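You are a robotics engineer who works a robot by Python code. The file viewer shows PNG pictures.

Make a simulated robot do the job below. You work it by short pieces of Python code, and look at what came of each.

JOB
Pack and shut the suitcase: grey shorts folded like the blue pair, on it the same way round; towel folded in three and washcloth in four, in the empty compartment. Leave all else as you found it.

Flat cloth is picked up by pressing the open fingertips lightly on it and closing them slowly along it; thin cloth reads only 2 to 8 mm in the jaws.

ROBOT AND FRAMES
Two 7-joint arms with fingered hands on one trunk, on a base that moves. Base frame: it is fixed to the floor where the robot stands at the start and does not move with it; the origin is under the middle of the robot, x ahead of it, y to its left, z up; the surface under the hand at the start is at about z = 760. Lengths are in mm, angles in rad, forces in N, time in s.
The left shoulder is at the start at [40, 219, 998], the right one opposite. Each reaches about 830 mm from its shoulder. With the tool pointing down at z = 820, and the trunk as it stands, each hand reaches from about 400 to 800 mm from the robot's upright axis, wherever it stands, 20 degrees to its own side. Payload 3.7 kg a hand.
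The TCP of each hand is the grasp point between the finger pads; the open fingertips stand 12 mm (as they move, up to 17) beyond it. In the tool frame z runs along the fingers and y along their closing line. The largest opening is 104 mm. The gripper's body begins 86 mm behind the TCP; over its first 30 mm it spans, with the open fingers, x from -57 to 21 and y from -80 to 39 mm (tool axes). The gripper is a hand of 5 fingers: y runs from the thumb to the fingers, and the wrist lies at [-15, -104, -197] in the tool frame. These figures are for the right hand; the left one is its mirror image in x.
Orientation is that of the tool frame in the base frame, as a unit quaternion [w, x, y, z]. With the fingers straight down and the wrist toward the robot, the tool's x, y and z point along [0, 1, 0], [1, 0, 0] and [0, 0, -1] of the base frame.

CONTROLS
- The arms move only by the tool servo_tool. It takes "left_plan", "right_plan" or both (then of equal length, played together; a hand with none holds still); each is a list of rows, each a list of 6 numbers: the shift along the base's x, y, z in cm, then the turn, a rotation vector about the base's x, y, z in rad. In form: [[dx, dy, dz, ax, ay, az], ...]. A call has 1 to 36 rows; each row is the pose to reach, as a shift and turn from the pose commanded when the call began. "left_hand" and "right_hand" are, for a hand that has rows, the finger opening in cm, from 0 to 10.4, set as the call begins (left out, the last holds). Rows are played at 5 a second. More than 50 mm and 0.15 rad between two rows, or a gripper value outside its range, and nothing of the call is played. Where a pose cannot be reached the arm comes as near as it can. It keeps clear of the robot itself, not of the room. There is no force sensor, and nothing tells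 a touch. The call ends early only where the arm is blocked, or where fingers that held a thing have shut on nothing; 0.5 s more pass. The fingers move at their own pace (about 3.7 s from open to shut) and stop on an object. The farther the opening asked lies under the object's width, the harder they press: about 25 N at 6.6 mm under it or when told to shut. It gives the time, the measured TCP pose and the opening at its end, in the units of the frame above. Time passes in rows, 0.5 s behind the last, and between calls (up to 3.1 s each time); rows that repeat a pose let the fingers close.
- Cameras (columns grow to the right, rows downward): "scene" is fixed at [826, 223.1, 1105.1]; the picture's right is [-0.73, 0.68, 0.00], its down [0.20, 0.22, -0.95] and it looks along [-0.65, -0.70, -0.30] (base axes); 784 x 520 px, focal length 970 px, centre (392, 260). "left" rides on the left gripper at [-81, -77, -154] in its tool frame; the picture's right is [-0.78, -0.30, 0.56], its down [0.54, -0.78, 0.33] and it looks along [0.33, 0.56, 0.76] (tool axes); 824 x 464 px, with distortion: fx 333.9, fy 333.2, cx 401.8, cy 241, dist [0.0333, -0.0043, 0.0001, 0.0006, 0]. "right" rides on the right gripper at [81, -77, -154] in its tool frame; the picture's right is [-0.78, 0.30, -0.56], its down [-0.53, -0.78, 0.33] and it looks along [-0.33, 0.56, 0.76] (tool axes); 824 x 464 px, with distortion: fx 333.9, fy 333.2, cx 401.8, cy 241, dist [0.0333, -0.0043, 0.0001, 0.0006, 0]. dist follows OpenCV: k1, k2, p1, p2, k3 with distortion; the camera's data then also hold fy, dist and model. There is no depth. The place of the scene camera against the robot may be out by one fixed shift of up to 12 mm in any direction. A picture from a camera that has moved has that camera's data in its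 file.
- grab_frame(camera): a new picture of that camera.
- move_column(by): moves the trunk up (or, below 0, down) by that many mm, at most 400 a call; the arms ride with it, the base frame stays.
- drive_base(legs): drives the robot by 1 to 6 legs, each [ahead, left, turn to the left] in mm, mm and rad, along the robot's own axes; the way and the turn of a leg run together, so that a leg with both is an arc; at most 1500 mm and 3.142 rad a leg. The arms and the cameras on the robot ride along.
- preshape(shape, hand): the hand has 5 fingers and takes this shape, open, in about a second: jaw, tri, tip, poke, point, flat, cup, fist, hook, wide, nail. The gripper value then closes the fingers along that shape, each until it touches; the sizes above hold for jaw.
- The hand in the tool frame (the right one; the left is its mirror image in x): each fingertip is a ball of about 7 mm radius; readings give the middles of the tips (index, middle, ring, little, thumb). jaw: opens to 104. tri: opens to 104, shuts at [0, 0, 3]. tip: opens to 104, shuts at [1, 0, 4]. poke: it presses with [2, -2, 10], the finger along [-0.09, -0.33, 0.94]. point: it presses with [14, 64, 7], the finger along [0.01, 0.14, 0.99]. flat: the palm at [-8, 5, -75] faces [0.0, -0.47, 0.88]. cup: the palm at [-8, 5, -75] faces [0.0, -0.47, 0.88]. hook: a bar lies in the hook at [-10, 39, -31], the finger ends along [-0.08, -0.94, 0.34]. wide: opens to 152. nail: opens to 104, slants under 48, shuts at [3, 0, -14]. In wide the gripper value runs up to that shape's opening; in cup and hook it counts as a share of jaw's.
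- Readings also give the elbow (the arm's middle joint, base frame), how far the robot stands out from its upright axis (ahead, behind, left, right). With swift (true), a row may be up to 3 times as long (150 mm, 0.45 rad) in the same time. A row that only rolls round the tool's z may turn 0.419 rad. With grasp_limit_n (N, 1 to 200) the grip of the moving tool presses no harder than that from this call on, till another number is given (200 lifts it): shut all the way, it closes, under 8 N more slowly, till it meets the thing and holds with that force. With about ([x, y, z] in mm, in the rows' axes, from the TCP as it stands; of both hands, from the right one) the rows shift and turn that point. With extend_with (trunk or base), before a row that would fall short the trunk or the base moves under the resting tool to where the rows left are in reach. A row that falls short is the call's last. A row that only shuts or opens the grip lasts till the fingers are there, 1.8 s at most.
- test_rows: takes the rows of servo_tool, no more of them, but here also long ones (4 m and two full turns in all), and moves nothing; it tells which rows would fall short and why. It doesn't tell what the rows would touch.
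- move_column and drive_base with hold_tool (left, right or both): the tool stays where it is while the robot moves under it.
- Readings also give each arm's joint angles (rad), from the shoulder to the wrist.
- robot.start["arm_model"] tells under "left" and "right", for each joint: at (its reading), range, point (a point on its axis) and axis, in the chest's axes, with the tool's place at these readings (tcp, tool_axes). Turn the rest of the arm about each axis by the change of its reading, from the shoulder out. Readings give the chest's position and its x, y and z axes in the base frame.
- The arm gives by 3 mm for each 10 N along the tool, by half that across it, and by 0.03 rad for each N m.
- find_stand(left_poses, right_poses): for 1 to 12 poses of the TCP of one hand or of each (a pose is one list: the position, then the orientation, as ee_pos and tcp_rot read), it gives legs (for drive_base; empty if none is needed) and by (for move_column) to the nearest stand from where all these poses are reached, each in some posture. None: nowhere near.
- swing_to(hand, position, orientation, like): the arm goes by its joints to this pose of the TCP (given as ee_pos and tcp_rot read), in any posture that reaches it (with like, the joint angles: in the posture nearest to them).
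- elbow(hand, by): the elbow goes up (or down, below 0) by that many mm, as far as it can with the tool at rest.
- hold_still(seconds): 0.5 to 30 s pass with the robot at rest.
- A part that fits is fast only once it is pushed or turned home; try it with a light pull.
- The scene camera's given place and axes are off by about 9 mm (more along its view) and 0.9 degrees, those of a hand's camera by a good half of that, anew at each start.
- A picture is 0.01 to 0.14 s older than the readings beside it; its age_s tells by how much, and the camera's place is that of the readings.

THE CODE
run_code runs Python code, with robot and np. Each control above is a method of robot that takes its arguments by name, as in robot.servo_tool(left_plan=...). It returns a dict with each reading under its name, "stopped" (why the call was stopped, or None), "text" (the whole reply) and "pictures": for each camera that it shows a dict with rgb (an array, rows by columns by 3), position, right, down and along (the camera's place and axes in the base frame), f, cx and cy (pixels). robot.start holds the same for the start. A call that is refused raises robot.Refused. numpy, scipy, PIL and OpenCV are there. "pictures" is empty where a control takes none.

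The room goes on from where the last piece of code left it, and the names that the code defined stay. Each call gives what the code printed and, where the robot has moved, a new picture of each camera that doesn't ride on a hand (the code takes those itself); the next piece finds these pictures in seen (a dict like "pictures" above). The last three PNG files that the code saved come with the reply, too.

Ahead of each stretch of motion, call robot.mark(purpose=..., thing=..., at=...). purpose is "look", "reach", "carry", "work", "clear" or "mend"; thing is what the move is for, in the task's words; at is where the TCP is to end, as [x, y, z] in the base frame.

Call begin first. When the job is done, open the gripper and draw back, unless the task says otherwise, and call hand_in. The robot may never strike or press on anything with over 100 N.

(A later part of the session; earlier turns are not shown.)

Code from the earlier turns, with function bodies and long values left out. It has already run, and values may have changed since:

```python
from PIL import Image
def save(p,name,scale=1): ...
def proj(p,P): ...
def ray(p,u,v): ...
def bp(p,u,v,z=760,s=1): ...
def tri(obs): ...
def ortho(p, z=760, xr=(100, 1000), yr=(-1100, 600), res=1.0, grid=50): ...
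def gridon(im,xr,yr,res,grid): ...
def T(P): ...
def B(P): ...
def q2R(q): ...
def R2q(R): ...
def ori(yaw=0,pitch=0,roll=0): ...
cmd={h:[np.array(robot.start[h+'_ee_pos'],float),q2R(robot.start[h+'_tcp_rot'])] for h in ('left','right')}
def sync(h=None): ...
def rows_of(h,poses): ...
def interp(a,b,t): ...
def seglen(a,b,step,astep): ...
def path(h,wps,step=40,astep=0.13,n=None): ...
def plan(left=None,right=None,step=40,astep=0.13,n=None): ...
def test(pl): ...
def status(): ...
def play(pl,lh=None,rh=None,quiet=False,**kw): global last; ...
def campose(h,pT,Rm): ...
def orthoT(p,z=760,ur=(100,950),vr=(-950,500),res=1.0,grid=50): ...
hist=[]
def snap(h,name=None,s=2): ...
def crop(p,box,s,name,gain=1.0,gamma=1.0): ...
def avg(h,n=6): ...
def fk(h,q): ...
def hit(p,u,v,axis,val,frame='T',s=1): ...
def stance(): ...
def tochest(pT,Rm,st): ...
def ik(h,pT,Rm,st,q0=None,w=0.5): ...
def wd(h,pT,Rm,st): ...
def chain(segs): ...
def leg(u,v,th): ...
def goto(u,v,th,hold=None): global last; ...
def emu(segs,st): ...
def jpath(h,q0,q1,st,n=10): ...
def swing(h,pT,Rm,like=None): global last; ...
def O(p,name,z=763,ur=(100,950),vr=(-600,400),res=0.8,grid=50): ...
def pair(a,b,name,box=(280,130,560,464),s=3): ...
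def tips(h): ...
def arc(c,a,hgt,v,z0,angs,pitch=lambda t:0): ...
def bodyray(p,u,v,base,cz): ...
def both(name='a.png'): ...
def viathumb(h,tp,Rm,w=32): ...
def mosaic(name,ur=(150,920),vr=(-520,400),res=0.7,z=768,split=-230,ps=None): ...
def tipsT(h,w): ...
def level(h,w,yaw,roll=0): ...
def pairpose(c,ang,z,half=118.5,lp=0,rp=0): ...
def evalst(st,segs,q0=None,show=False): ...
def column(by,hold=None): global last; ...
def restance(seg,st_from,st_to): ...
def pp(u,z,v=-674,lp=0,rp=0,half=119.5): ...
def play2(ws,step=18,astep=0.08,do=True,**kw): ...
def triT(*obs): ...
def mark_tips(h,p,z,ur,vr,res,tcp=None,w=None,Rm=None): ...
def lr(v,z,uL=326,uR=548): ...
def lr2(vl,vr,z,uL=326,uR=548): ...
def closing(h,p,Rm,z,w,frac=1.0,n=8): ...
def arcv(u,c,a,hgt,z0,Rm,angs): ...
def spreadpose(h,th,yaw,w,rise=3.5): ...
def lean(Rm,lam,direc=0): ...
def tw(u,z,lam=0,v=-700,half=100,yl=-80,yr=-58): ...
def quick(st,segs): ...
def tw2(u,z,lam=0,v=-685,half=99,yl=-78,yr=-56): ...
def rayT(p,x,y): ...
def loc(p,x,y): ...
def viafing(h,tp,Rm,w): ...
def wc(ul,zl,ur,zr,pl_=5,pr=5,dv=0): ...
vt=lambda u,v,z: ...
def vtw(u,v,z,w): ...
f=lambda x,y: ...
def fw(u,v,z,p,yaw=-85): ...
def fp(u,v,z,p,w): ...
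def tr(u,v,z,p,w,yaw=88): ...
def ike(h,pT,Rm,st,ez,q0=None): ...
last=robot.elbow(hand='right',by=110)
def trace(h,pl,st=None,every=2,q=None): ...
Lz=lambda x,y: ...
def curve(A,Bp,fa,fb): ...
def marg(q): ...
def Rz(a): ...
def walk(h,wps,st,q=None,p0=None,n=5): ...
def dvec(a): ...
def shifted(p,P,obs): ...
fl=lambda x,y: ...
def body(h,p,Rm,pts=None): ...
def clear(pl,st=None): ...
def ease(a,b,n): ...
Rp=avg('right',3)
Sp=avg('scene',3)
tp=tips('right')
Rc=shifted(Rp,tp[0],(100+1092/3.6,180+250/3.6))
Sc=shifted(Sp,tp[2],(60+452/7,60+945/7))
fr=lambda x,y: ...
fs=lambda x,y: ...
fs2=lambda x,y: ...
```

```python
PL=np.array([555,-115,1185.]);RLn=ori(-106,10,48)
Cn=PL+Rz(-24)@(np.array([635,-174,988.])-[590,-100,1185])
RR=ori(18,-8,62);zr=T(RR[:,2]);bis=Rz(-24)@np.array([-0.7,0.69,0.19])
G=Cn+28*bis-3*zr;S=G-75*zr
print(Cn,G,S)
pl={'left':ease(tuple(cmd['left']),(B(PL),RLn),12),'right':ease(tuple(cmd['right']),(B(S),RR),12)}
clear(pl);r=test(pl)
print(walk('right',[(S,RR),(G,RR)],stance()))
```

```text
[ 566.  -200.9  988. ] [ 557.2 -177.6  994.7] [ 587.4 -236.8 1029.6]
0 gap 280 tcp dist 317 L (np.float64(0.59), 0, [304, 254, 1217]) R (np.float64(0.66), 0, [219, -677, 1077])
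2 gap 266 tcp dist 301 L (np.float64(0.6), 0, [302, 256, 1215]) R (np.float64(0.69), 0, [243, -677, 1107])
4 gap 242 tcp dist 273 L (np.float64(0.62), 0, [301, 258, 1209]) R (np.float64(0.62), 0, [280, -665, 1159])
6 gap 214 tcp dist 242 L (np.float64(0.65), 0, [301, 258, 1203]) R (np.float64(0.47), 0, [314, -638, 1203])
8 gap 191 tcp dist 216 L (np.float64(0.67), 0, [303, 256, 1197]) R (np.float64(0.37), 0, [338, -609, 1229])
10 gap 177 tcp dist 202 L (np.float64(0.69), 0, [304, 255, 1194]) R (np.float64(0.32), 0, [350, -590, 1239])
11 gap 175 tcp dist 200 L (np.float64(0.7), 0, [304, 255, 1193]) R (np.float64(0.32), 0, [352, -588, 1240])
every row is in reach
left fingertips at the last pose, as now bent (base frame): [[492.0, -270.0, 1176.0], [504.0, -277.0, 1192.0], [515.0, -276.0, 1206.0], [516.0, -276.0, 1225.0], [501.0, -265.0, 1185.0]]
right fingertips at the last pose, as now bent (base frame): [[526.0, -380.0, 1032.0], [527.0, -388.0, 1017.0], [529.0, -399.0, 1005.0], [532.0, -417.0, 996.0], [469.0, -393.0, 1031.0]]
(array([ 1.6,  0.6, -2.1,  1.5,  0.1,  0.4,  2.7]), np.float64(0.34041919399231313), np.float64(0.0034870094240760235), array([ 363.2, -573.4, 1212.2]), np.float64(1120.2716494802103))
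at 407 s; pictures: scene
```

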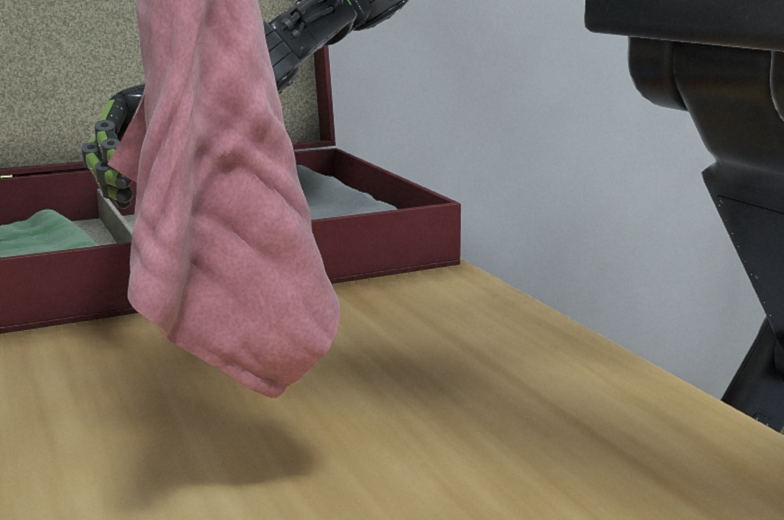

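```python
S=G-80*zr
robot.mark(purpose='reach',thing='washcloth',at=B(G).tolist())
pl={'left':ease(tuple(cmd['left']),(B(PL),RLn),13),'right':ease(tuple(cmd['right']),(B(S),RR),13)}
play(pl)
```

```text
left T [ 554.4 -115.5 1185.3] err [-0.6 -0.5  0.3] ang 0.007 w 1.2 q [1.52, 0.89, -1.12, 1.86, 1.96, -0.91, -1.3] elb [ 303.6  260.4 1198.1]
right T [ 589.1 -240.5 1032.6] err [-0.3  0.3  0.7] ang 0.005 w 43.8 q [1.81, 0.63, -2.26, 1.41, 0.26, 0.61, 2.63] elb [ 351.7 -587.4 1252.9]
t 410.1 stopped None base [-8.8, -204.1, -0.28] chest [-1.8, -201.5, 1200.5]
at 410 s; pictures: scene
```

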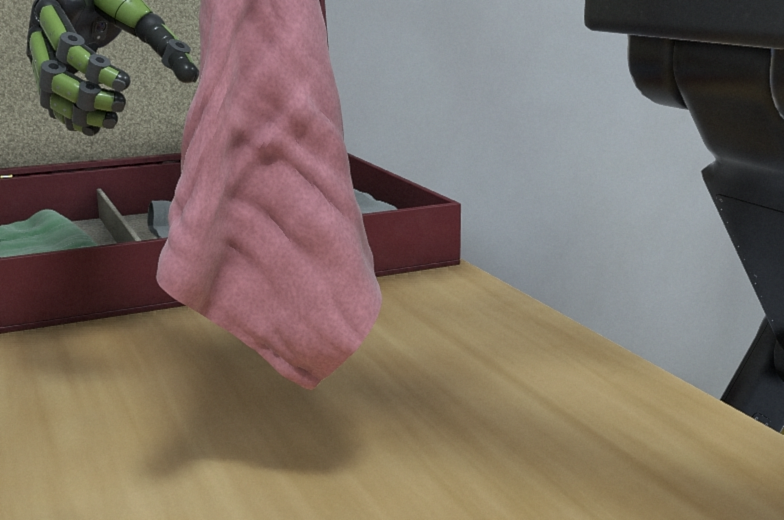

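```python
Lp=avg('left',2);Rp=avg('right',2);Sp=avg('scene',2)
both('a.png');crop(Sp,(20,0,400,400),3.3,'s.png',1.15)
print(proj(Rp,B(Cn))*1.5+[0,696],proj(Lp,B(Cn))*1.5,(proj(Sp,B(Cn))+[20,9]-[20,0])*3.3)
```

```text
[ 560.6 1196.3] [897.1 337.5] [603.2 485.9]
at 411 s; pictures: a.png, s.png
```

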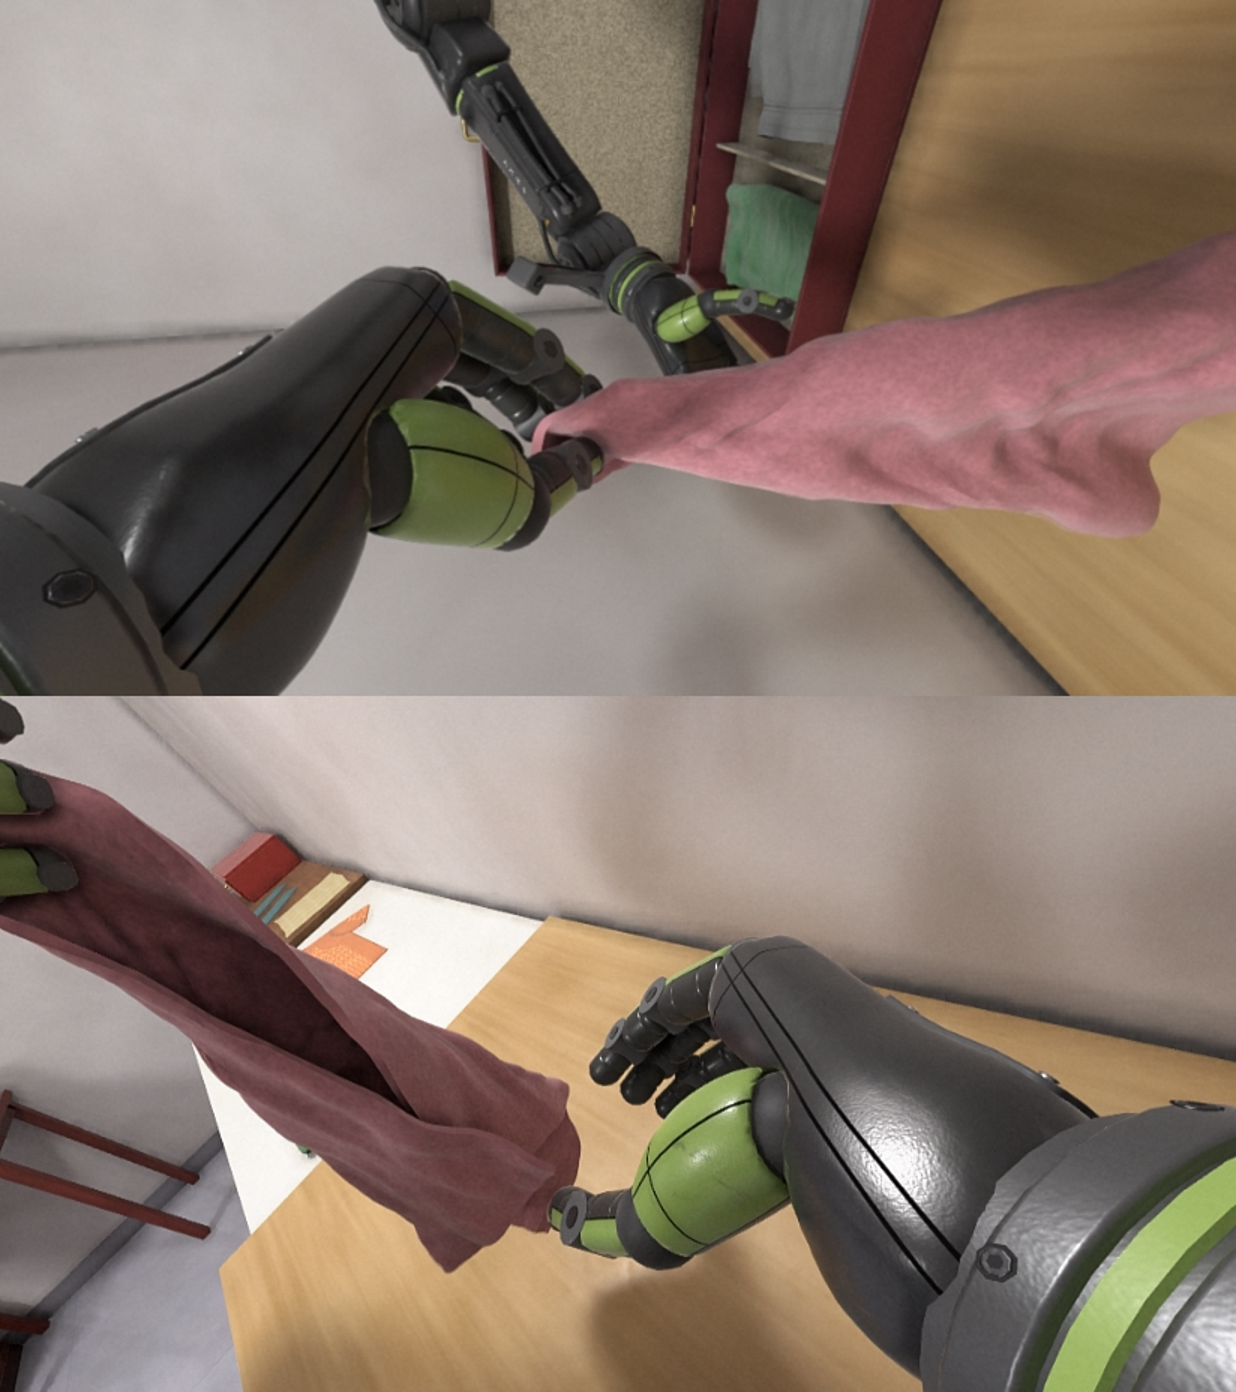

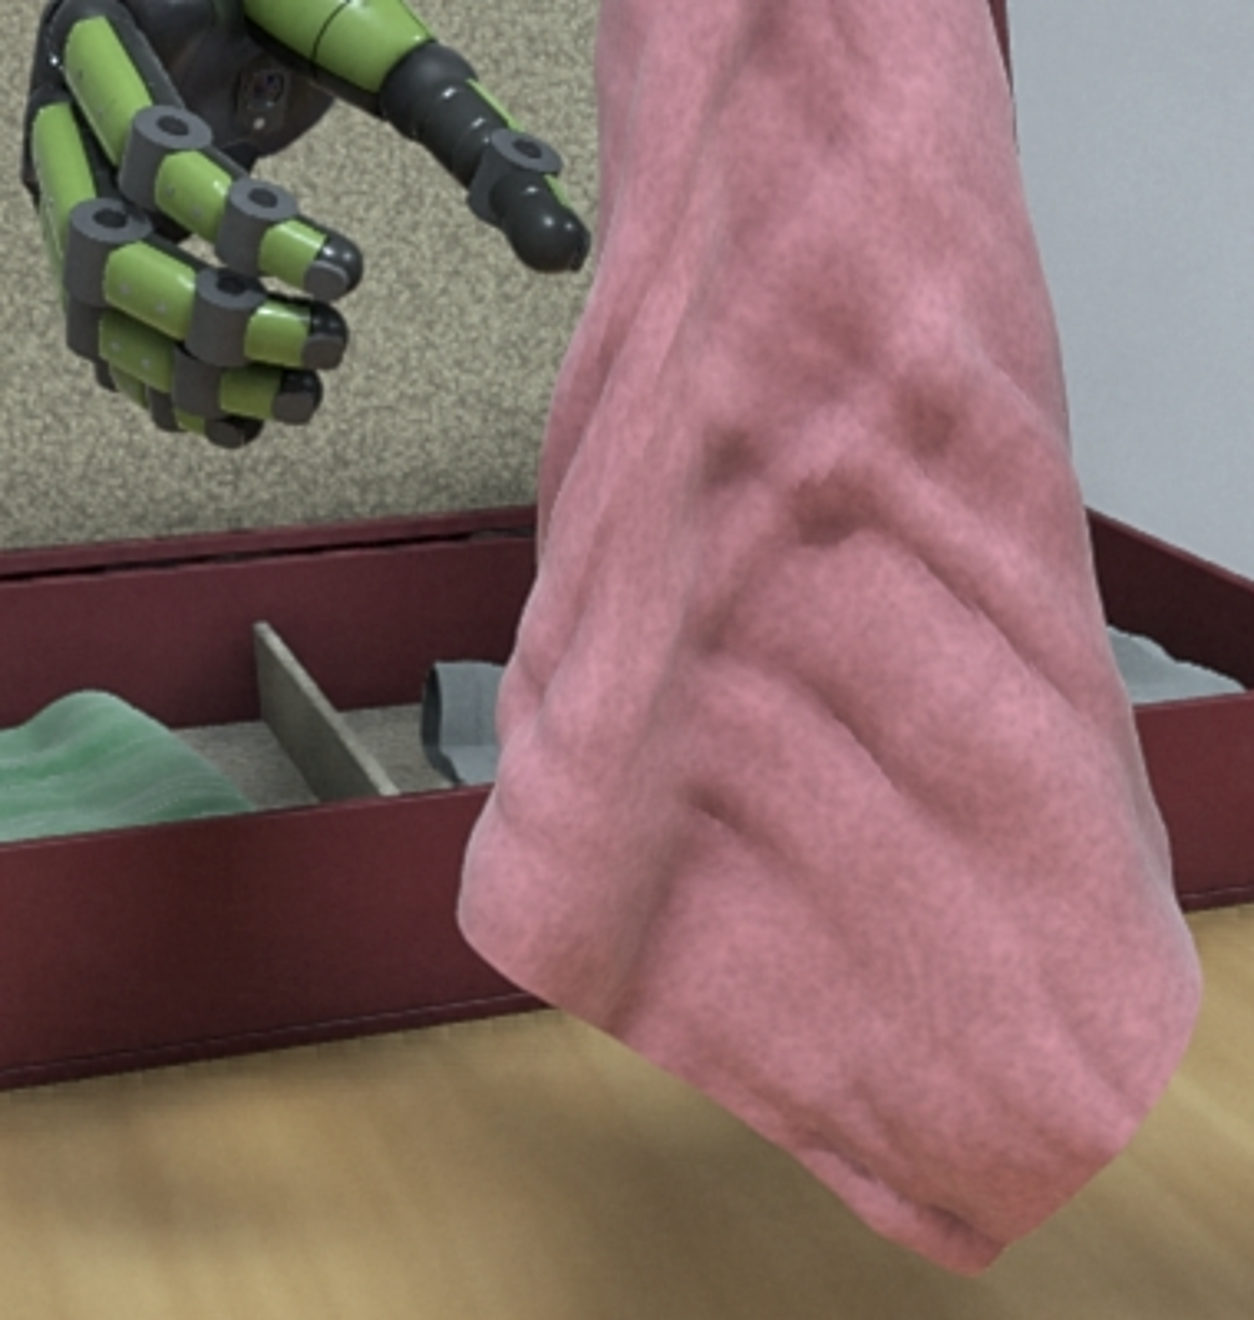

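```python
Rp=avg('right',4);tp=tips('right')
crop(Rp,(180,180,440,400),5,'a.png',1.8)
Rc=shifted(Rp,tp[0],(100+1092/3.6,180+250/3.6))
print((proj(Rc,B(Cn))-[180,180])*5, tp.round())
```

```text
[961.6 725.6] [[ 612. -223. 1034.]
 [ 615. -230. 1019.]
 [ 621. -240. 1007.]
 [ 628. -256.  999.]
 [ 561. -251. 1033.]]
at 412 s; pictures: a.png
```

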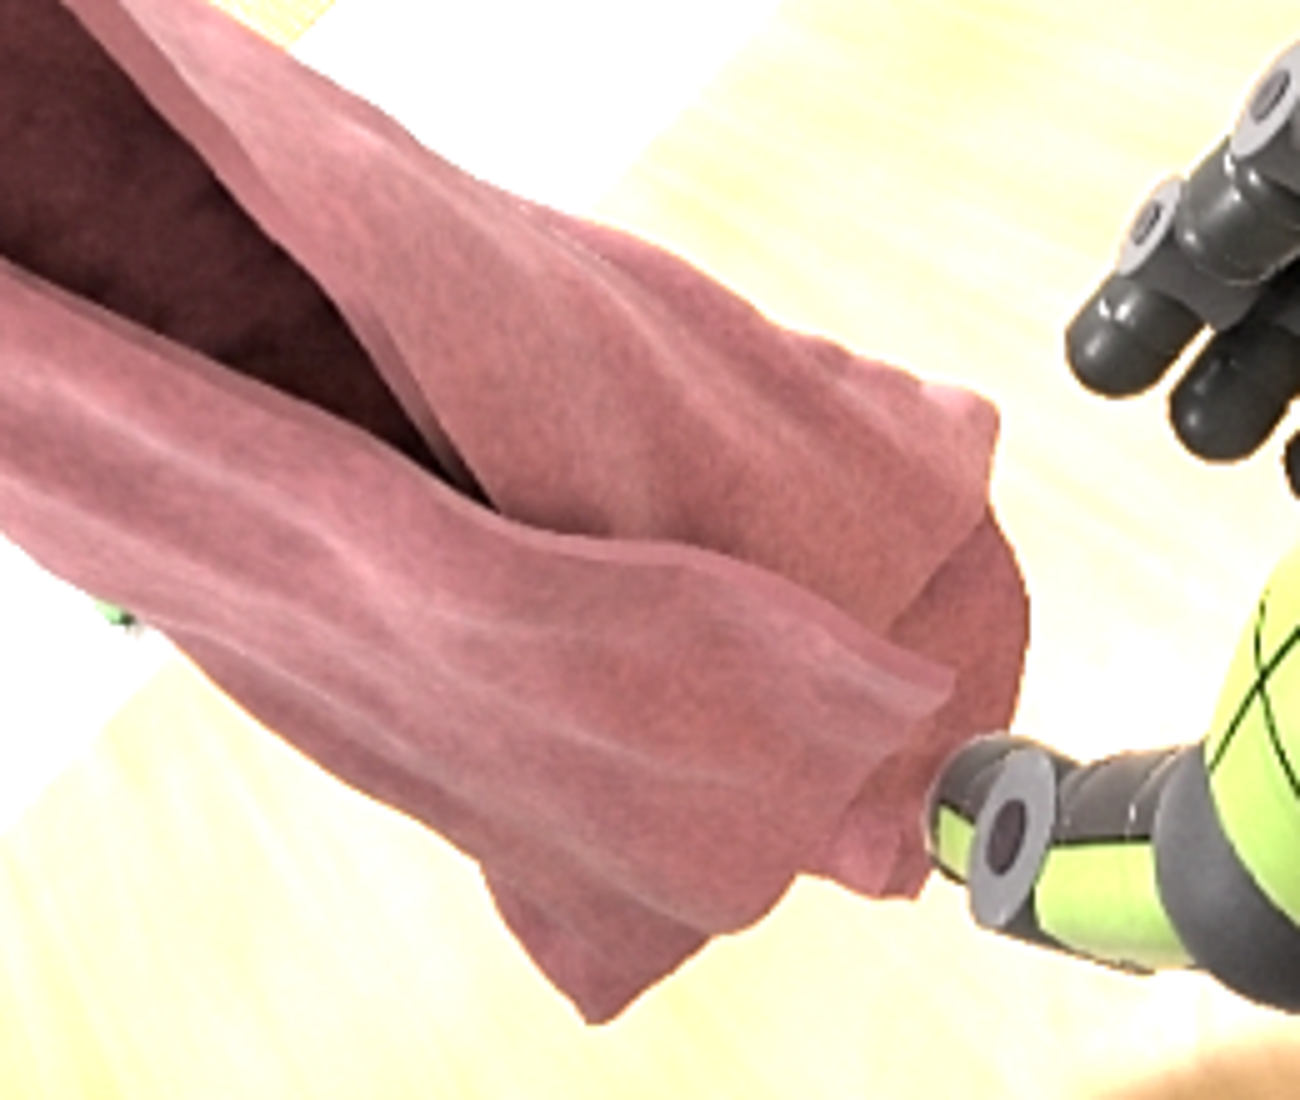

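```python
Cn2=hit(Rc,180+953/5,180+680/5,2,988);print(Cn2)
yr=T(RR[:,1]);xr=T(RR[:,0])
G=Cn2+28*bis-3*zr-7*yr
print(G)
pl=plan(right=[(G-45*zr,RR),(G,RR)],step=14)
play(pl,rh=34)
Lp=avg('left',2);Rp=avg('right',2);Sp=avg('scene',2)
crop(Rp,(180,180,480,420),4.4,'a.png',1.6);crop(Lp,(380,130,700,330),4,'b.png',1.4)
```

```text
[ 570.3 -194.3  988. ]
[ 555.2 -174.1  995.2]
left T [ 554.5 -115.1 1185.1] err [-0.5 -0.1  0.1] ang 0.007 w 1.2 q [1.52, 0.89, -1.12, 1.86, 1.96, -0.91, -1.3] elb [ 303.6  260.4 1198.1]
right T [ 554.6 -174.3  996.2] err [-0.6 -0.3  1. ] ang 0.003 w 33.6 q [1.71, 0.57, -2.17, 1.55, 0.29, 0.38, 2.54] elb [ 365.7 -570.8 1226.9]
t 413.7 stopped None base [-8.8, -204.1, -0.28] chest [-1.7, -201.2, 1200.5]
at 414 s; pictures: scene, a.png, b.png
```

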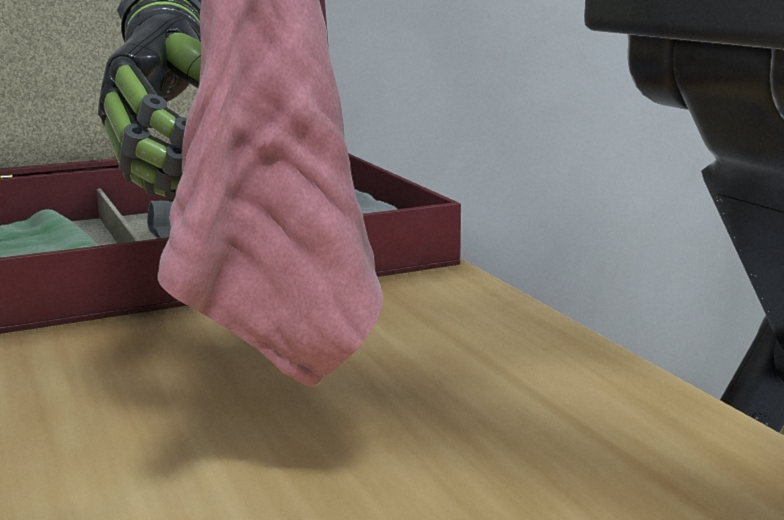

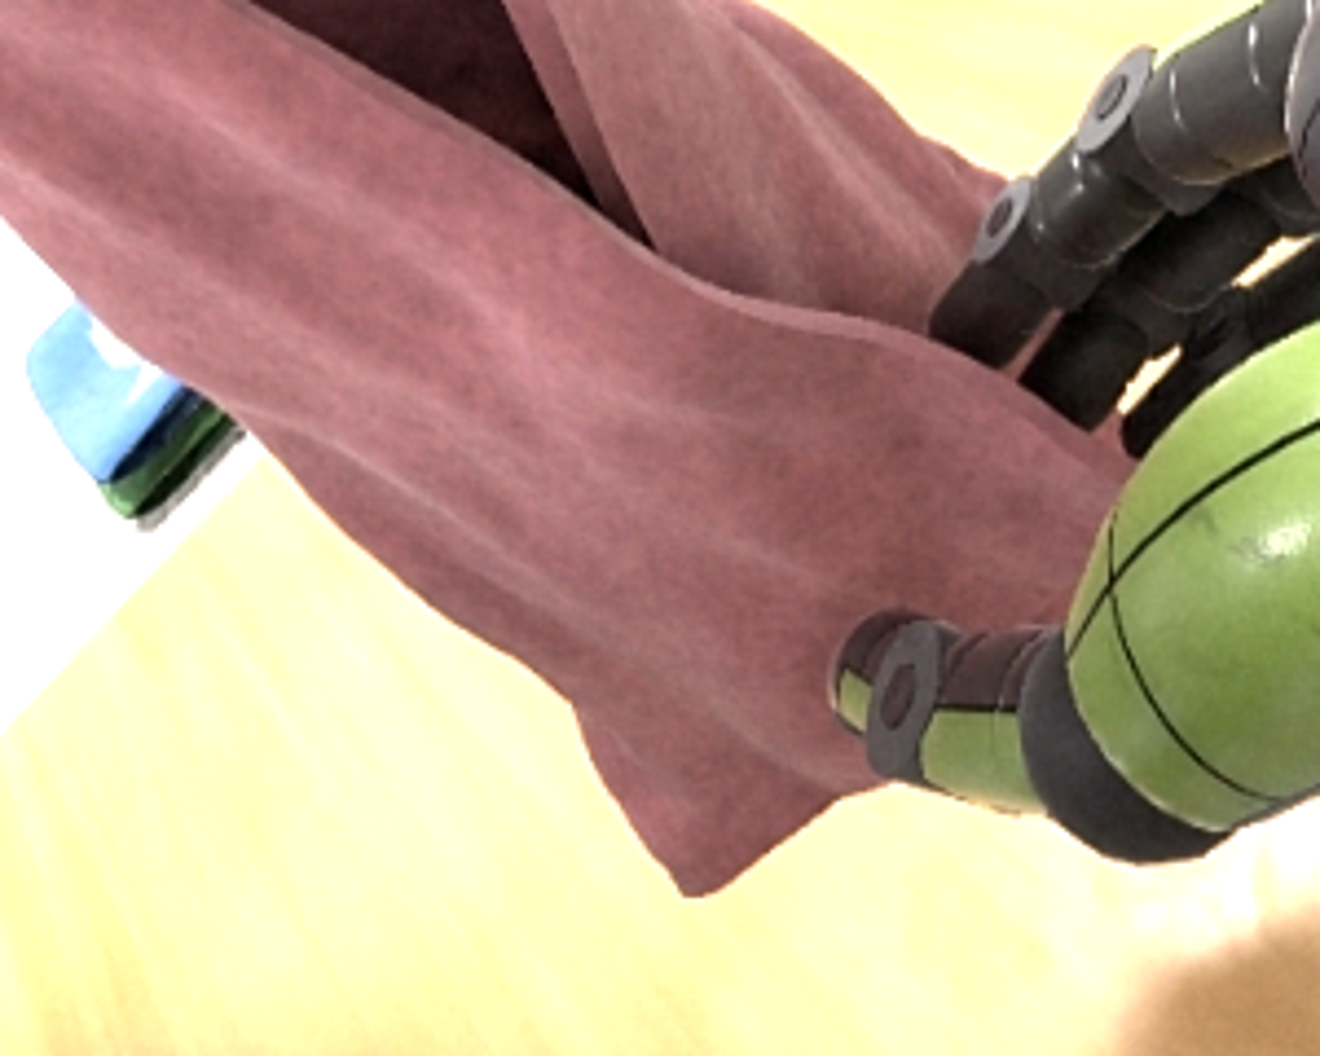

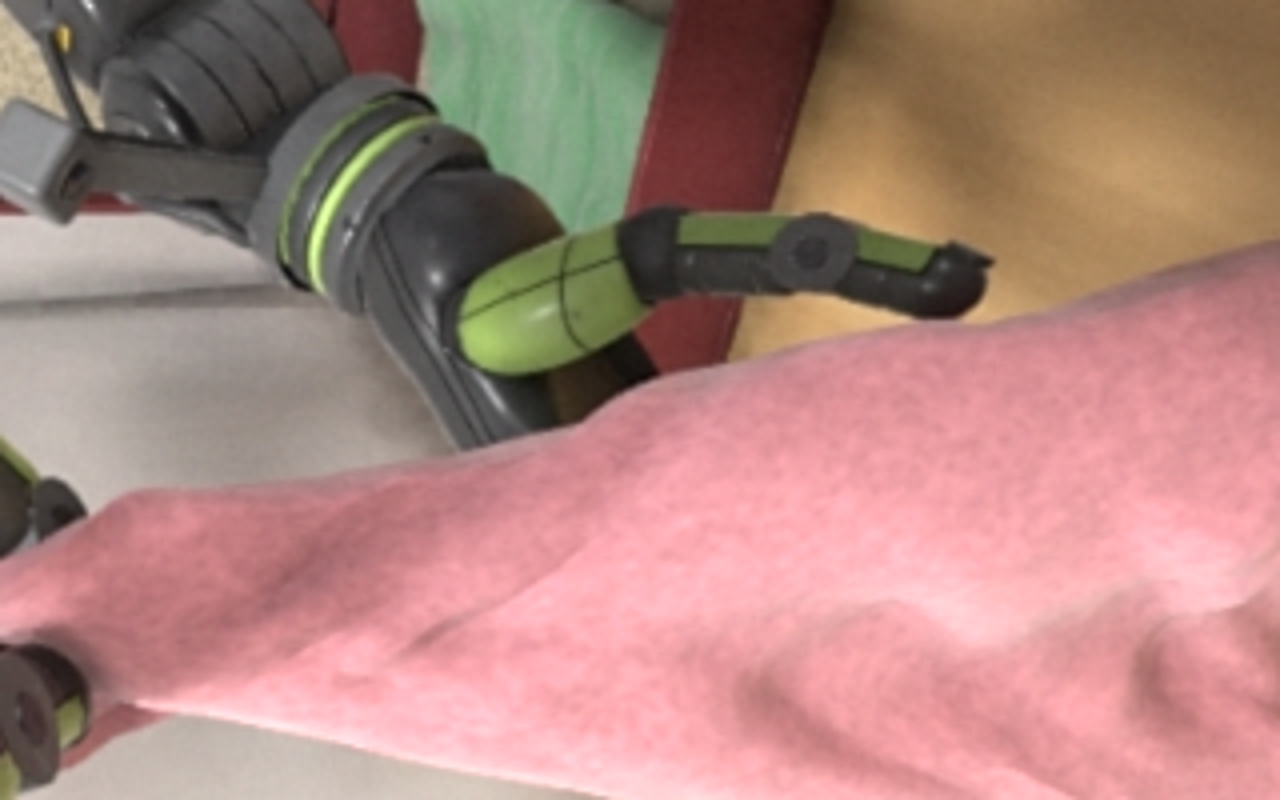

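```python
a=tuple(cmd['right']);b=(a[0]+RR[:,1]*5,RR)
play({'right':[interp(a,b,min(1,(i+1)/4)) for i in range(6)]},rh=0)
print([ (k,last[k]) for k in last if 'stand' in k or 'out' in k])
def hold(h,pitch,g=None):
    g={'left':10,'right':20}[h] if g is None else g
    return ori(0,pitch)@ori(0,0).T@ori(0,0,g)
def two(u,vc,z,pitch,sp=232): return dict(left=((u,vc+sp/2,z),hold('left',pitch)),right=((u,vc-sp/2,z+6),hold('right',pitch)))
vc=-260
segs=[two(150,vc,1000,15),two(260,vc,920,12),two(395,vc,865,15),two(320,vc,878,30),two(205,vc,782,56),two(150,vc,795,56)]
for s_ in ((-320,-260,0,1200),(-320,-300,0,1100),(-300,-330,5,1070)):
    print(s_);evalst(s_,segs,show=True)
print(hit(Sp,775,400,1,-1030),hit(Sp,775,400,2,0))
Rp=avg('right',2);crop(Rp,(180,180,480,420),4.4,'a.png',1.6)
```

```text
left T [ 554.4 -115.1 1185.1] err [-0.6 -0.1  0.1] ang 0.007 w 1.2 q [1.52, 0.89, -1.12, 1.86, 1.96, -0.91, -1.3] elb [ 303.6  260.4 1198.1]
right T [ 559.7 -172.5  995.9] err [ 0.  -0.5  1.1] ang 0.003 w 0.0 q [1.7, 0.56, -2.17, 1.52, 0.29, 0.39, 2.55] elb [ 368.4 -565.9 1225.8]
t 415.4 stopped None base [-8.8, -204.1, -0.28] chest [-1.7, -201.2, 1200.5]
[("right joints allow a turn about the tool's z of", [0.349, -1.396]), ('stands out', [580.0, 320.0, 530.0, 450.0])]
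(-320, -260, 0, 1200)
left [0.91, 0.49, -1.01, 2.22, 0.19, -1.91, 0.99] e 0.0 elb [ -46.9   94.9 1031.3] wd 308
left [0.9, 0.42, -1.04, 1.71, 0.18, -1.49, 0.92] e 0.0 elb [ -41.2   74.8 1024.8] wd 431
left [1.04, 0.16, -1.06, 0.91, 0.14, -0.96, 0.85] e 0.0 elb [  -3.3   -5.4 1048.7] wd 566
left [0.78, 0.37, -1.07, 1.49, -0.27, -1.13, 1.14] e 0.0 elb [-60.8  58.5 992.3] wd 476
left [0.51, 0.41, -1.45, 1.41, -1.13, -1.34, 1.92] e 0.0 elb [-132.9   69.7  940.5] wd 490
left [0.43, 0.48, -1.48, 1.61, -1.17, -1.45, 1.84] e 0.0 elb [-157.4   90.8  937.4] wd 452
right [2.2, 0.72, -2.53, 2.29, 0.3, -0.79, 2.37] e 0.0 elb [ -72.  -676.2 1334.2] wd 289
right [1.9, 0.55, -2.47, 1.76, 0.25, -0.5, 2.39] e 0.0 elb [ -13.2 -631.4 1275.8] wd 420
right [1.57, 0.29, -2.4, 0.96, 0.24, -0.12, 2.39] e 0.0 elb [  27.3 -553.6 1186.7] wd 560
right [1.5, 0.57, -2.2, 1.51, -0.33, -0.66, 2.54] e 0.0 elb [  -6.9 -635.2 1170. ] wd 472
right [1.05, 0.49, -2.32, 1.43, -0.98, -1.41, 2.77] e 0.0 elb [ -38.7 -614.4 1047.7] wd 486
right [1.04, 0.56, -2.35, 1.64, -1.02, -1.53, 2.65] e 0.0 elb [ -49.5 -633.8 1049.7] wd 445
(-320, -300, 0, 1100)
left [1.27, 0.64, -0.99, 2.26, 0.61, -1.96, 1.07] e 0.0 elb [ -25.6   98.3 1032.4] wd 298
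left [1.19, 0.58, -1.1, 1.82, 0.48, -1.58, 0.94] e 0.0 elb [ -22.4   80.2 1005.1] wd 407
left [1.22, 0.34, -1.16, 1.14, 0.4, -1.12, 0.8] e 0.0 elb [   8.4   10.7 1002.9] wd 536
left [1.02, 0.56, -1.15, 1.7, 0.02, -1.26, 1.1] e 0.0 elb [-38.9  73.  960.4] wd 433
left [0.65, 0.65, -1.47, 1.83, -0.94, -1.41, 1.74] e 0.0 elb [-118.3   97.9  891.7] wd 404
left [0.59, 0.71, -1.51, 2.01, -1.0, -1.52, 1.67] e 0.0 elb [-139.4  113.   889.8] wd 360
right [2.59, 0.48, -2.56, 2.27, 0.68, -0.6, 2.4] e 0.0 elb [-116.5 -653.6 1336.3] wd 295
right [2.21, 0.38, -2.56, 1.82, 0.59, -0.43, 2.35] e 0.0 elb [ -32.3 -625.2 1267. ] wd 407
right [1.86, 0.19, -2.56, 1.12, 0.82, -0.14, 2.06] e 0.0 elb [  24.4 -567.5 1173.9] wd 539
right [1.76, 0.53, -2.22, 1.67, 0.02, -0.7, 2.35] e 0.0 elb [  -1.8 -663.7 1141.9] wd 440
right [1.31, 0.51, -2.35, 1.79, -0.79, -1.47, 2.56] e 0.0 elb [  -9.7 -659.1 1015.5] wd 412
right [1.3, 0.55, -2.38, 1.98, -0.84, -1.6, 2.46] e 0.0 elb [ -17.2 -670.9 1012.6] wd 367
(-300, -330, 5, 1070)
left [1.4, 0.67, -1.01, 2.25, 0.76, -1.91, 1.06] e 0.0 elb [ -39.4   98.6 1036.4] wd 299
left [1.29, 0.58, -1.15, 1.84, 0.59, -1.56, 0.92] e 0.0 elb [ -28.4   75.9 1002.9] wd 402
left [1.3, 0.34, -1.21, 1.19, 0.49, -1.13, 0.77] e 0.0 elb [  6.9   7.1 993.8] wd 528
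left [1.11, 0.57, -1.2, 1.75, 0.12, -1.25, 1.07] e 0.0 elb [-42.4  69.2 953. ] wd 422
left [0.72, 0.7, -1.51, 1.94, -0.89, -1.37, 1.7] e 0.0 elb [-128.4   97.7  879.2] wd 378
left [0.66, 0.77, -1.55, 2.13, -0.96, -1.48, 1.63] e 0.0 elb [-151.2  112.5  878.8] wd 331
right [2.75, 0.47, -2.56, 2.35, 0.87, -0.64, 2.38] e 0.0 elb [-106.3 -663.5 1331.8] wd 273
right [2.34, 0.44, -2.56, 1.96, 0.71, -0.54, 2.31] e 0.0 elb [ -10.3 -648.6 1261.1] wd 373
right [1.99, 0.3, -2.56, 1.36, 0.71, -0.29, 2.2] e 0.0 elb [  50.2 -600.3 1182. ] wd 500
right [1.94, 0.54, -2.37, 1.85, 0.1, -0.83, 2.44] e 0.0 elb [  34.8 -671.1 1160. ] wd 400
right [1.45, 0.45, -2.5, 1.97, -0.63, -1.7, 2.56] e 0.0 elb [  55.  -644.2 1021.2] wd 370
right [1.42, 0.44, -2.52, 2.15, -0.68, -1.87, 2.46] e 0.0 elb [  53.8 -643.5 1013. ] wd 326
[-1030.9 -1030.     96.3] [-1199.2 -1170.7     0. ]
at 417 s; pictures: scene, a.png
```

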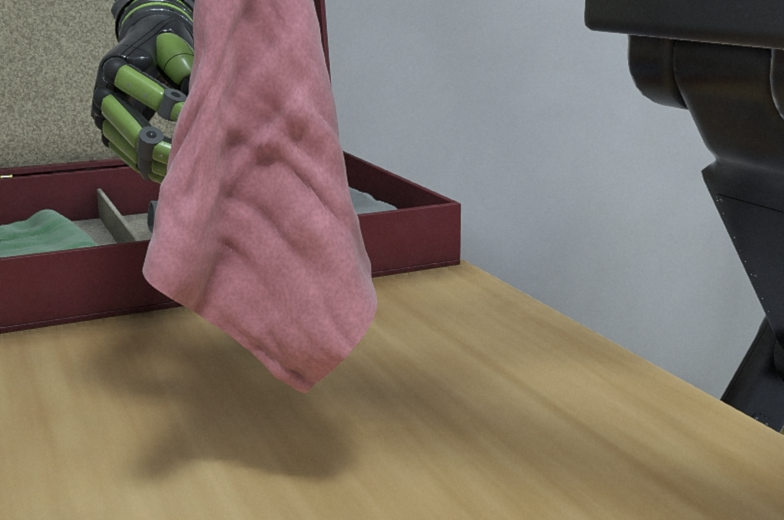

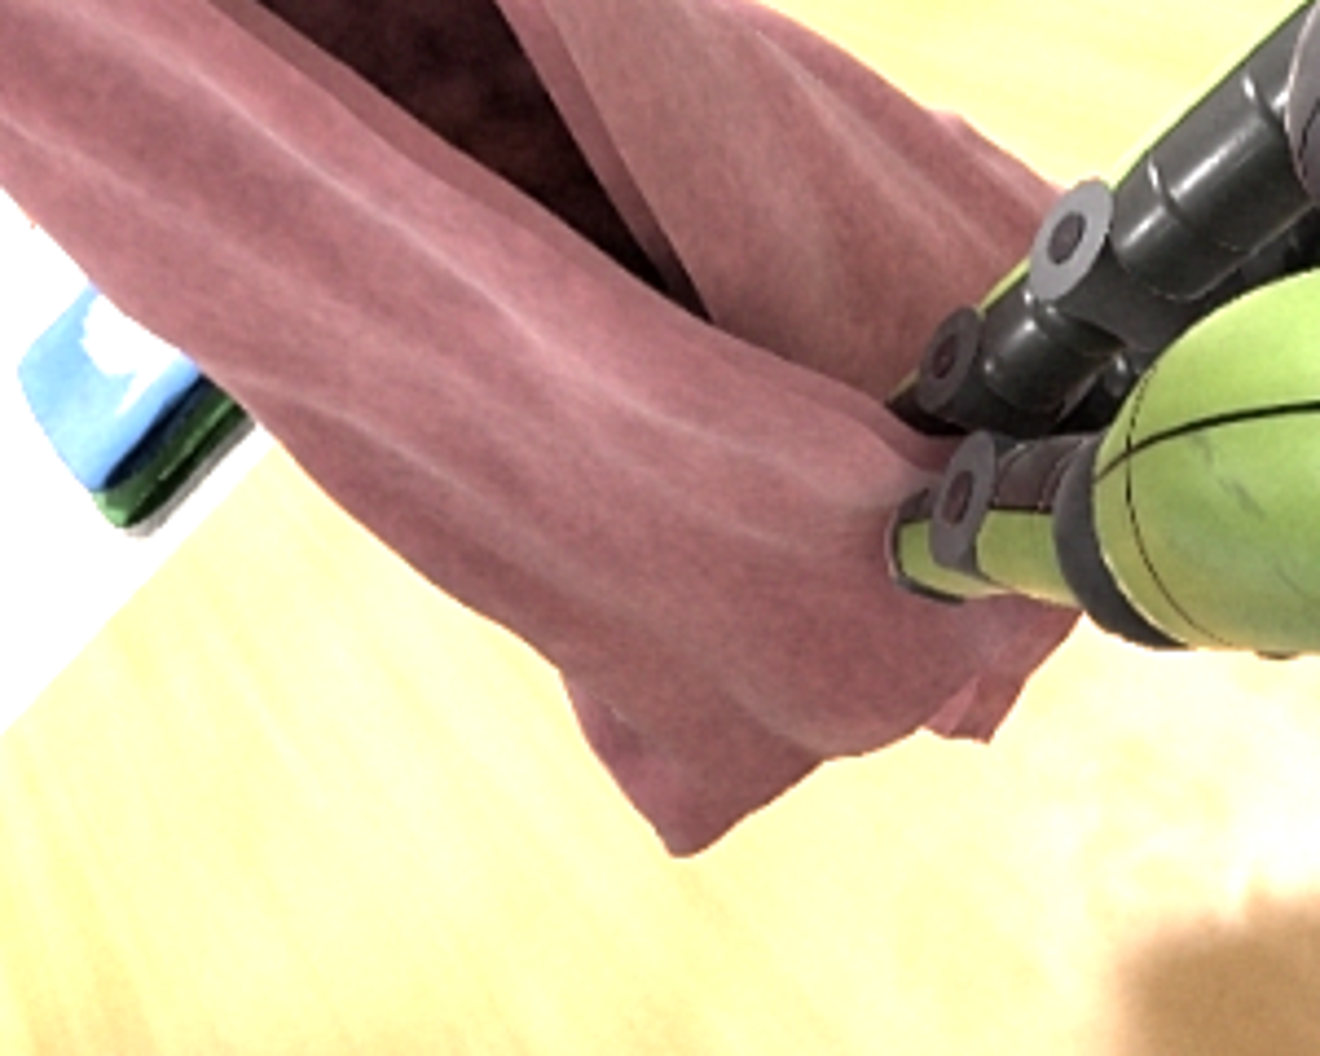

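```python
S0=robot.start['pictures']['scene']
sc=[(k,v) for k,v in globals().items() if isinstance(v,dict) and 'rgb' in v and v['rgb'].shape[1]==784]
print([k for k,v in sc])
ims=[S0['rgb'][200:520,584:784]]+[v['rgb'][200:520,584:784] for k,v in sc[:5]]
Image.fromarray(np.hstack(ims)).resize((len(ims)*260,416)).save('a.png')
allp=[(k,v) for k,v in globals().items() if isinstance(v,dict) and 'rgb' in v and v['rgb'].shape[1]==824]+[(str(i),p) for i,(h,p) in enumerate(hist) if p['rgb'].shape[1]==824]
for P_ in ([-500,-250,0],[-600,-670,345],[-300,-700,0]):
    vis=[k for k,v in allp if (lambda x: np.isfinite(x).all() and 0<x[0]<824 and 0<x[1]<464)(proj(v,B(P_)))]
    print(P_,vis)
```

```text
['S1', 'S2', 'S3', 'S4', 'Sp', 'Sp0', 'Sc', 'S0']
[-500, -250, 0] []
[-600, -670, 345] []
[-300, -700, 0] []
at 417 s; pictures: a.png
```

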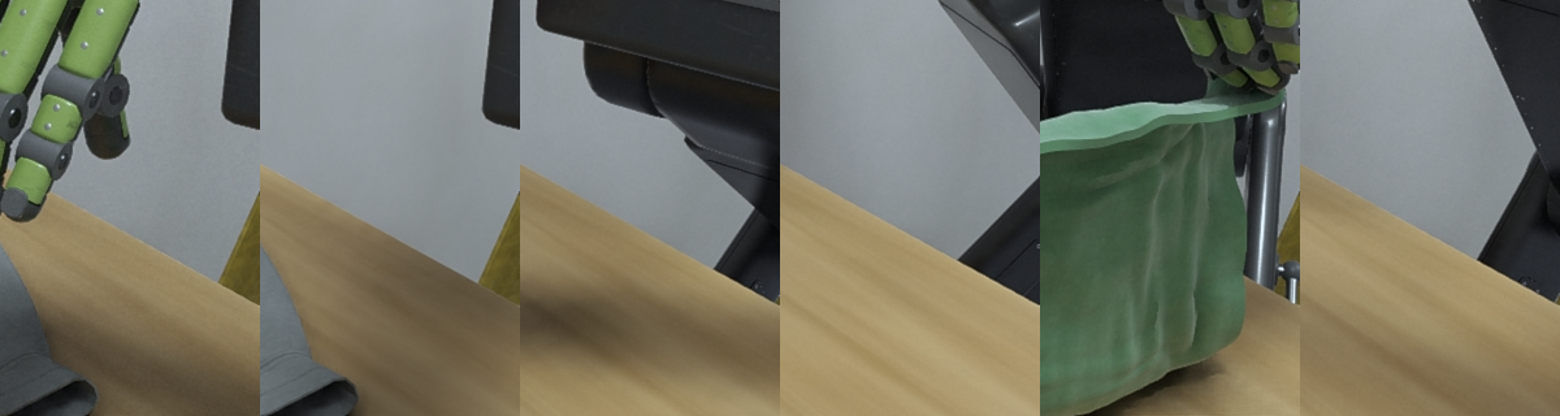

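```python
vc=-215
segs=[two(155,vc,1090,24),two(155,vc,965,20),two(260,vc,925,14),two(397,vc,862,15),two(320,vc,878,30),two(205,vc,782,56),two(150,vc,795,56)]
evalst((-295,-225,0,1200),segs,show=True)
end=two(498,vc+27,1110,24)
aL=tuple(cmd['left']);aR=tuple(cmd['right']);N=22
L_=ease(aL,(B(end['left'][0]),end['left'][1]),N);R_=ease(aR,(B(end['right'][0]),end['right'][1]),N)
d0=np.linalg.norm(aL[0]-aR[0])
for i in range(N):
    s=0.5-0.5*np.cos(np.pi*(i+1)/N);dd=R_[i][0]-L_[i][0];want=d0+(232-d0)*s;k=(want/np.linalg.norm(dd)-1)/2
    L_[i]=(L_[i][0]-k*dd,L_[i][1]);R_[i]=(R_[i][0]+k*dd,R_[i][1])
pl={'left':L_,'right':R_};g=clear(pl);r=test(pl)
if g>10 and 'every row is in reach' in r['text']:
    robot.mark(purpose='work',thing='washcloth',at=B(end['right'][0]).tolist());play(pl)
```

```text
left [1.34, 0.61, -1.22, 2.39, 0.45, -2.0, 1.28] e 0.0 elb [  10.1  161.4 1144.3] wd 263
left [1.12, 0.66, -1.45, 2.31, 0.18, -1.81, 1.38] e 0.0 elb [ -17.6  173.6 1086.6] wd 284
left [1.15, 0.58, -1.4, 1.85, 0.32, -1.47, 1.24] e 0.0 elb [  -2.1  152.3 1089.1] wd 400
left [1.16, 0.3, -1.42, 1.09, 0.31, -0.99, 1.1] e 0.0 elb [  28.3   71.8 1079.1] wd 543
left [0.99, 0.51, -1.44, 1.61, -0.14, -1.23, 1.42] e 0.0 elb [ -13.6  132.1 1045.3] wd 452
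left [0.68, 0.46, -1.77, 1.49, -0.95, -1.56, 2.02] e 0.0 elb [-74.2 118.1 969.4] wd 475
left [0.63, 0.51, -1.81, 1.67, -1.02, -1.69, 1.94] e 0.0 elb [-91.7 134.6 965.7] wd 438
right [2.46, 0.73, -2.5, 2.45, 0.39, -0.88, 2.37] e 0.0 elb [ -90.  -643.7 1382.2] wd 245
right [2.02, 0.68, -2.52, 2.36, 0.03, -1.02, 2.5] e 0.0 elb [ -21.  -633.5 1297.2] wd 271
right [1.93, 0.54, -2.5, 1.89, 0.15, -0.62, 2.5] e 0.0 elb [   9.8 -594.9 1285.1] wd 392
right [1.61, 0.31, -2.42, 1.11, 0.12, -0.23, 2.52] e 0.0 elb [  50.4 -527.1 1197.9] wd 540
right [1.56, 0.55, -2.31, 1.62, -0.32, -0.77, 2.6] e 0.0 elb [  22.7 -594.6 1186.3] wd 450
right [1.08, 0.45, -2.42, 1.5, -0.92, -1.53, 2.75] e 0.0 elb [  -5.5 -568.  1051.1] wd 473
right [1.07, 0.5, -2.45, 1.69, -0.97, -1.66, 2.64] e 0.0 elb [ -14.  -582.7 1050.3] wd 434
0 gap 125 tcp dist 199 L (np.float64(0.69), 0, [302, 257, 1197]) R (np.float64(0.4), 0, [368, -564, 1224])
2 gap 128 tcp dist 200 L (np.float64(0.64), 0, [295, 263, 1198]) R (np.float64(0.39), 0, [363, -571, 1230])
4 gap 133 tcp dist 203 L (np.float64(0.54), 0, [282, 274, 1201]) R (np.float64(0.37), 0, [353, -585, 1243])
6 gap 143 tcp dist 206 L (np.float64(0.42), 0, [268, 284, 1202]) R (np.float64(0.32), 0, [338, -602, 1262])
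8 gap 158 tcp dist 211 L (np.float64(0.29), 0, [261, 289, 1195]) R (np.float64(0.24), 0, [318, -617, 1289])
10 gap 173 tcp dist 215 L (np.float64(0.18), 0, [266, 285, 1183]) R (np.float64(0.14), 0, [295, -625, 1320])
12 gap 155 tcp dist 220 L (np.float64(0.1), 0, [285, 270, 1173]) R (np.float64(0.06), 0, [273, -627, 1350])
14 gap 111 tcp dist 224 L (np.float64(0.08), 0, [312, 245, 1166]) R (np.float64(0.01), 0, [256, -623, 1374])
16 gap 75 tcp dist 228 L (np.float64(0.09), 0, [335, 218, 1160]) R (np.float64(0.01), 0, [245, -619, 1389])
18 gap 51 tcp dist 230 L (np.float64(0.07), 0, [349, 197, 1156]) R (np.float64(0.01), 0, [239, -612, 1400])
20 gap 41 tcp dist 232 L (np.float64(0.01), 0, [356, 189, 1164]) R (np.float64(0.02), 0, [237, -608, 1406])
21 gap 40 tcp dist 232 L (np.float64(0.01), 0, [356, 189, 1168]) R (np.float64(0.02), 0, [237, -608, 1406])
every row is in reach
left fingertips at the last pose, as now bent (base frame): [[465.0, -219.0, 1108.0], [469.0, -199.0, 1112.0], [465.0, -181.0, 1116.0], [465.0, -169.0, 1129.0], [458.0, -208.0, 1110.0]]
right fingertips at the last pose, as now bent (base frame): [[402.0, -424.0, 1117.0], [398.0, -442.0, 1110.0], [391.0, -455.0, 1108.0], [385.0, -474.0, 1115.0], [391.0, -429.0, 1111.0]]
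left T [ 496.7  -74.  1110.6] err [-1.3 -1.9  0.6] ang 0.008 w 1.2 q [1.53, 0.61, -1.32, 2.39, 0.61, -1.99, 1.41] elb [ 362.2  190.8 1195. ]
right T [ 497.7 -304.4 1117.2] err [-0.3 -0.4  1.2] ang 0.008 w 0.0 q [2.29, 0.92, -2.18, 2.47, 0.61, -0.99, 2.01] elb [ 253.7 -655.3 1326.9]
t 422.0 stopped None base [-8.8, -204.1, -0.28] chest [-3.0, -201.9, 1200.4]
at 422 s; pictures: scene
```

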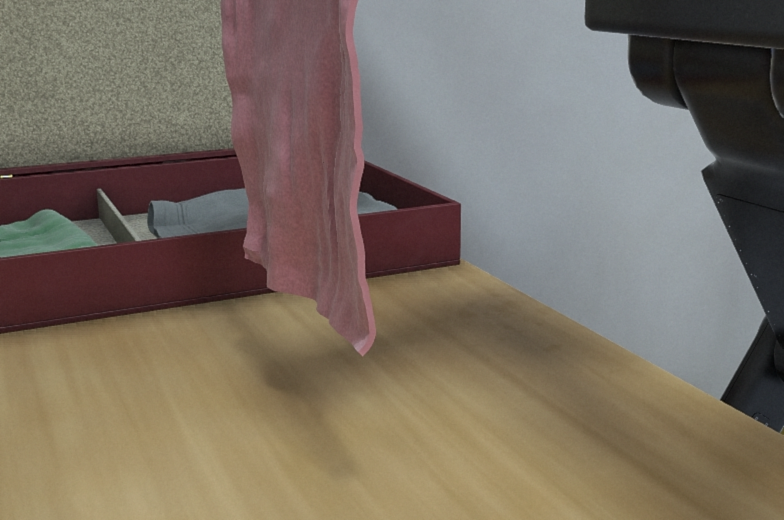

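```python
Lp=avg('left',2);Rp=avg('right',2);both('a.png')
```

```text
at 423 s; pictures: a.png
```

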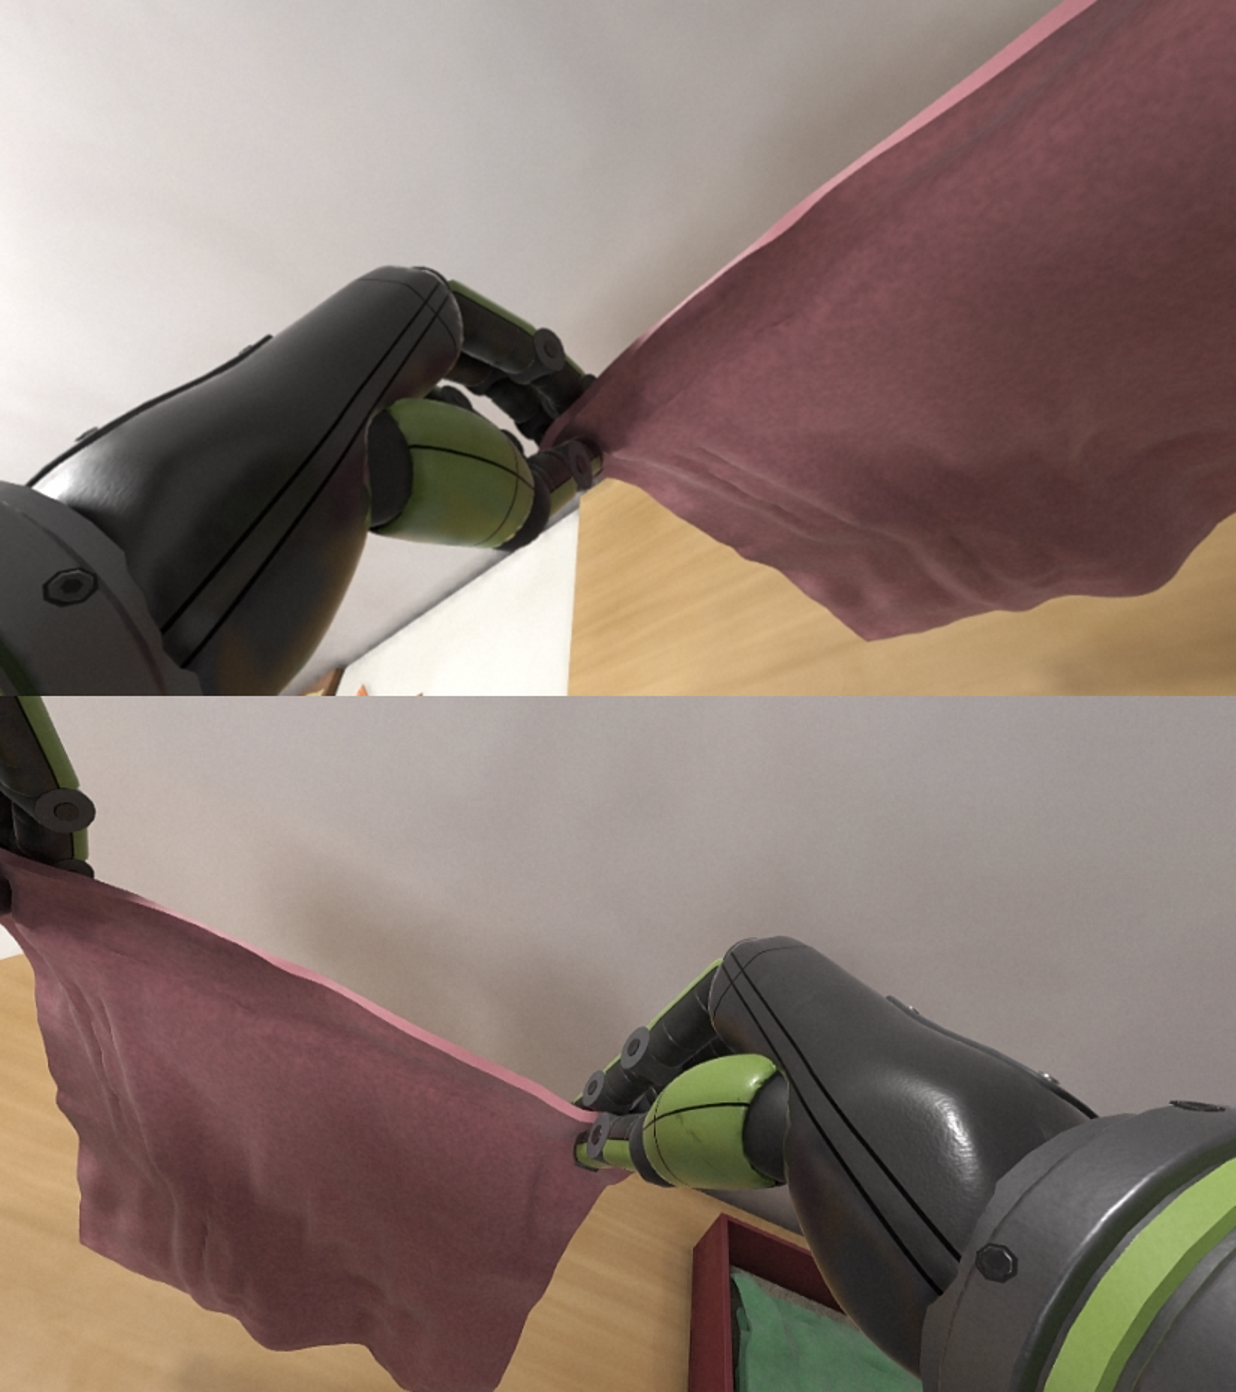

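```python
robot.mark(purpose='carry',thing='washcloth',at=B([155,-331,1116]).tolist())
goto(-295,-225,0)
```

```text
stance [-293.3 -220.3   -0.2 1200.2] hands moved {'left': array([-343.8,  -28.3,    1.4]), 'right': array([-343.7,  -26.6,    1.1])} None
left T [ 154.2 -100.4 1111.4] err [0. 0. 0.] ang 0.000 w 1.2 q [1.53, 0.61, -1.32, 2.39, 0.61, -1.99, 1.41] elb [  21.3  164.5 1194.9]
right T [ 154.3 -330.6 1117.1] err [0. 0. 0.] ang 0.000 w 0.0 q [2.29, 0.92, -2.18, 2.47, 0.6, -0.99, 2.01] elb [ -88.6 -681.1 1326. ]
t 425.6 stopped None base [-342.9, -130.3, -0.285] chest [-339.2, -131.3, 1200.2]
at 426 s; pictures: scene
```

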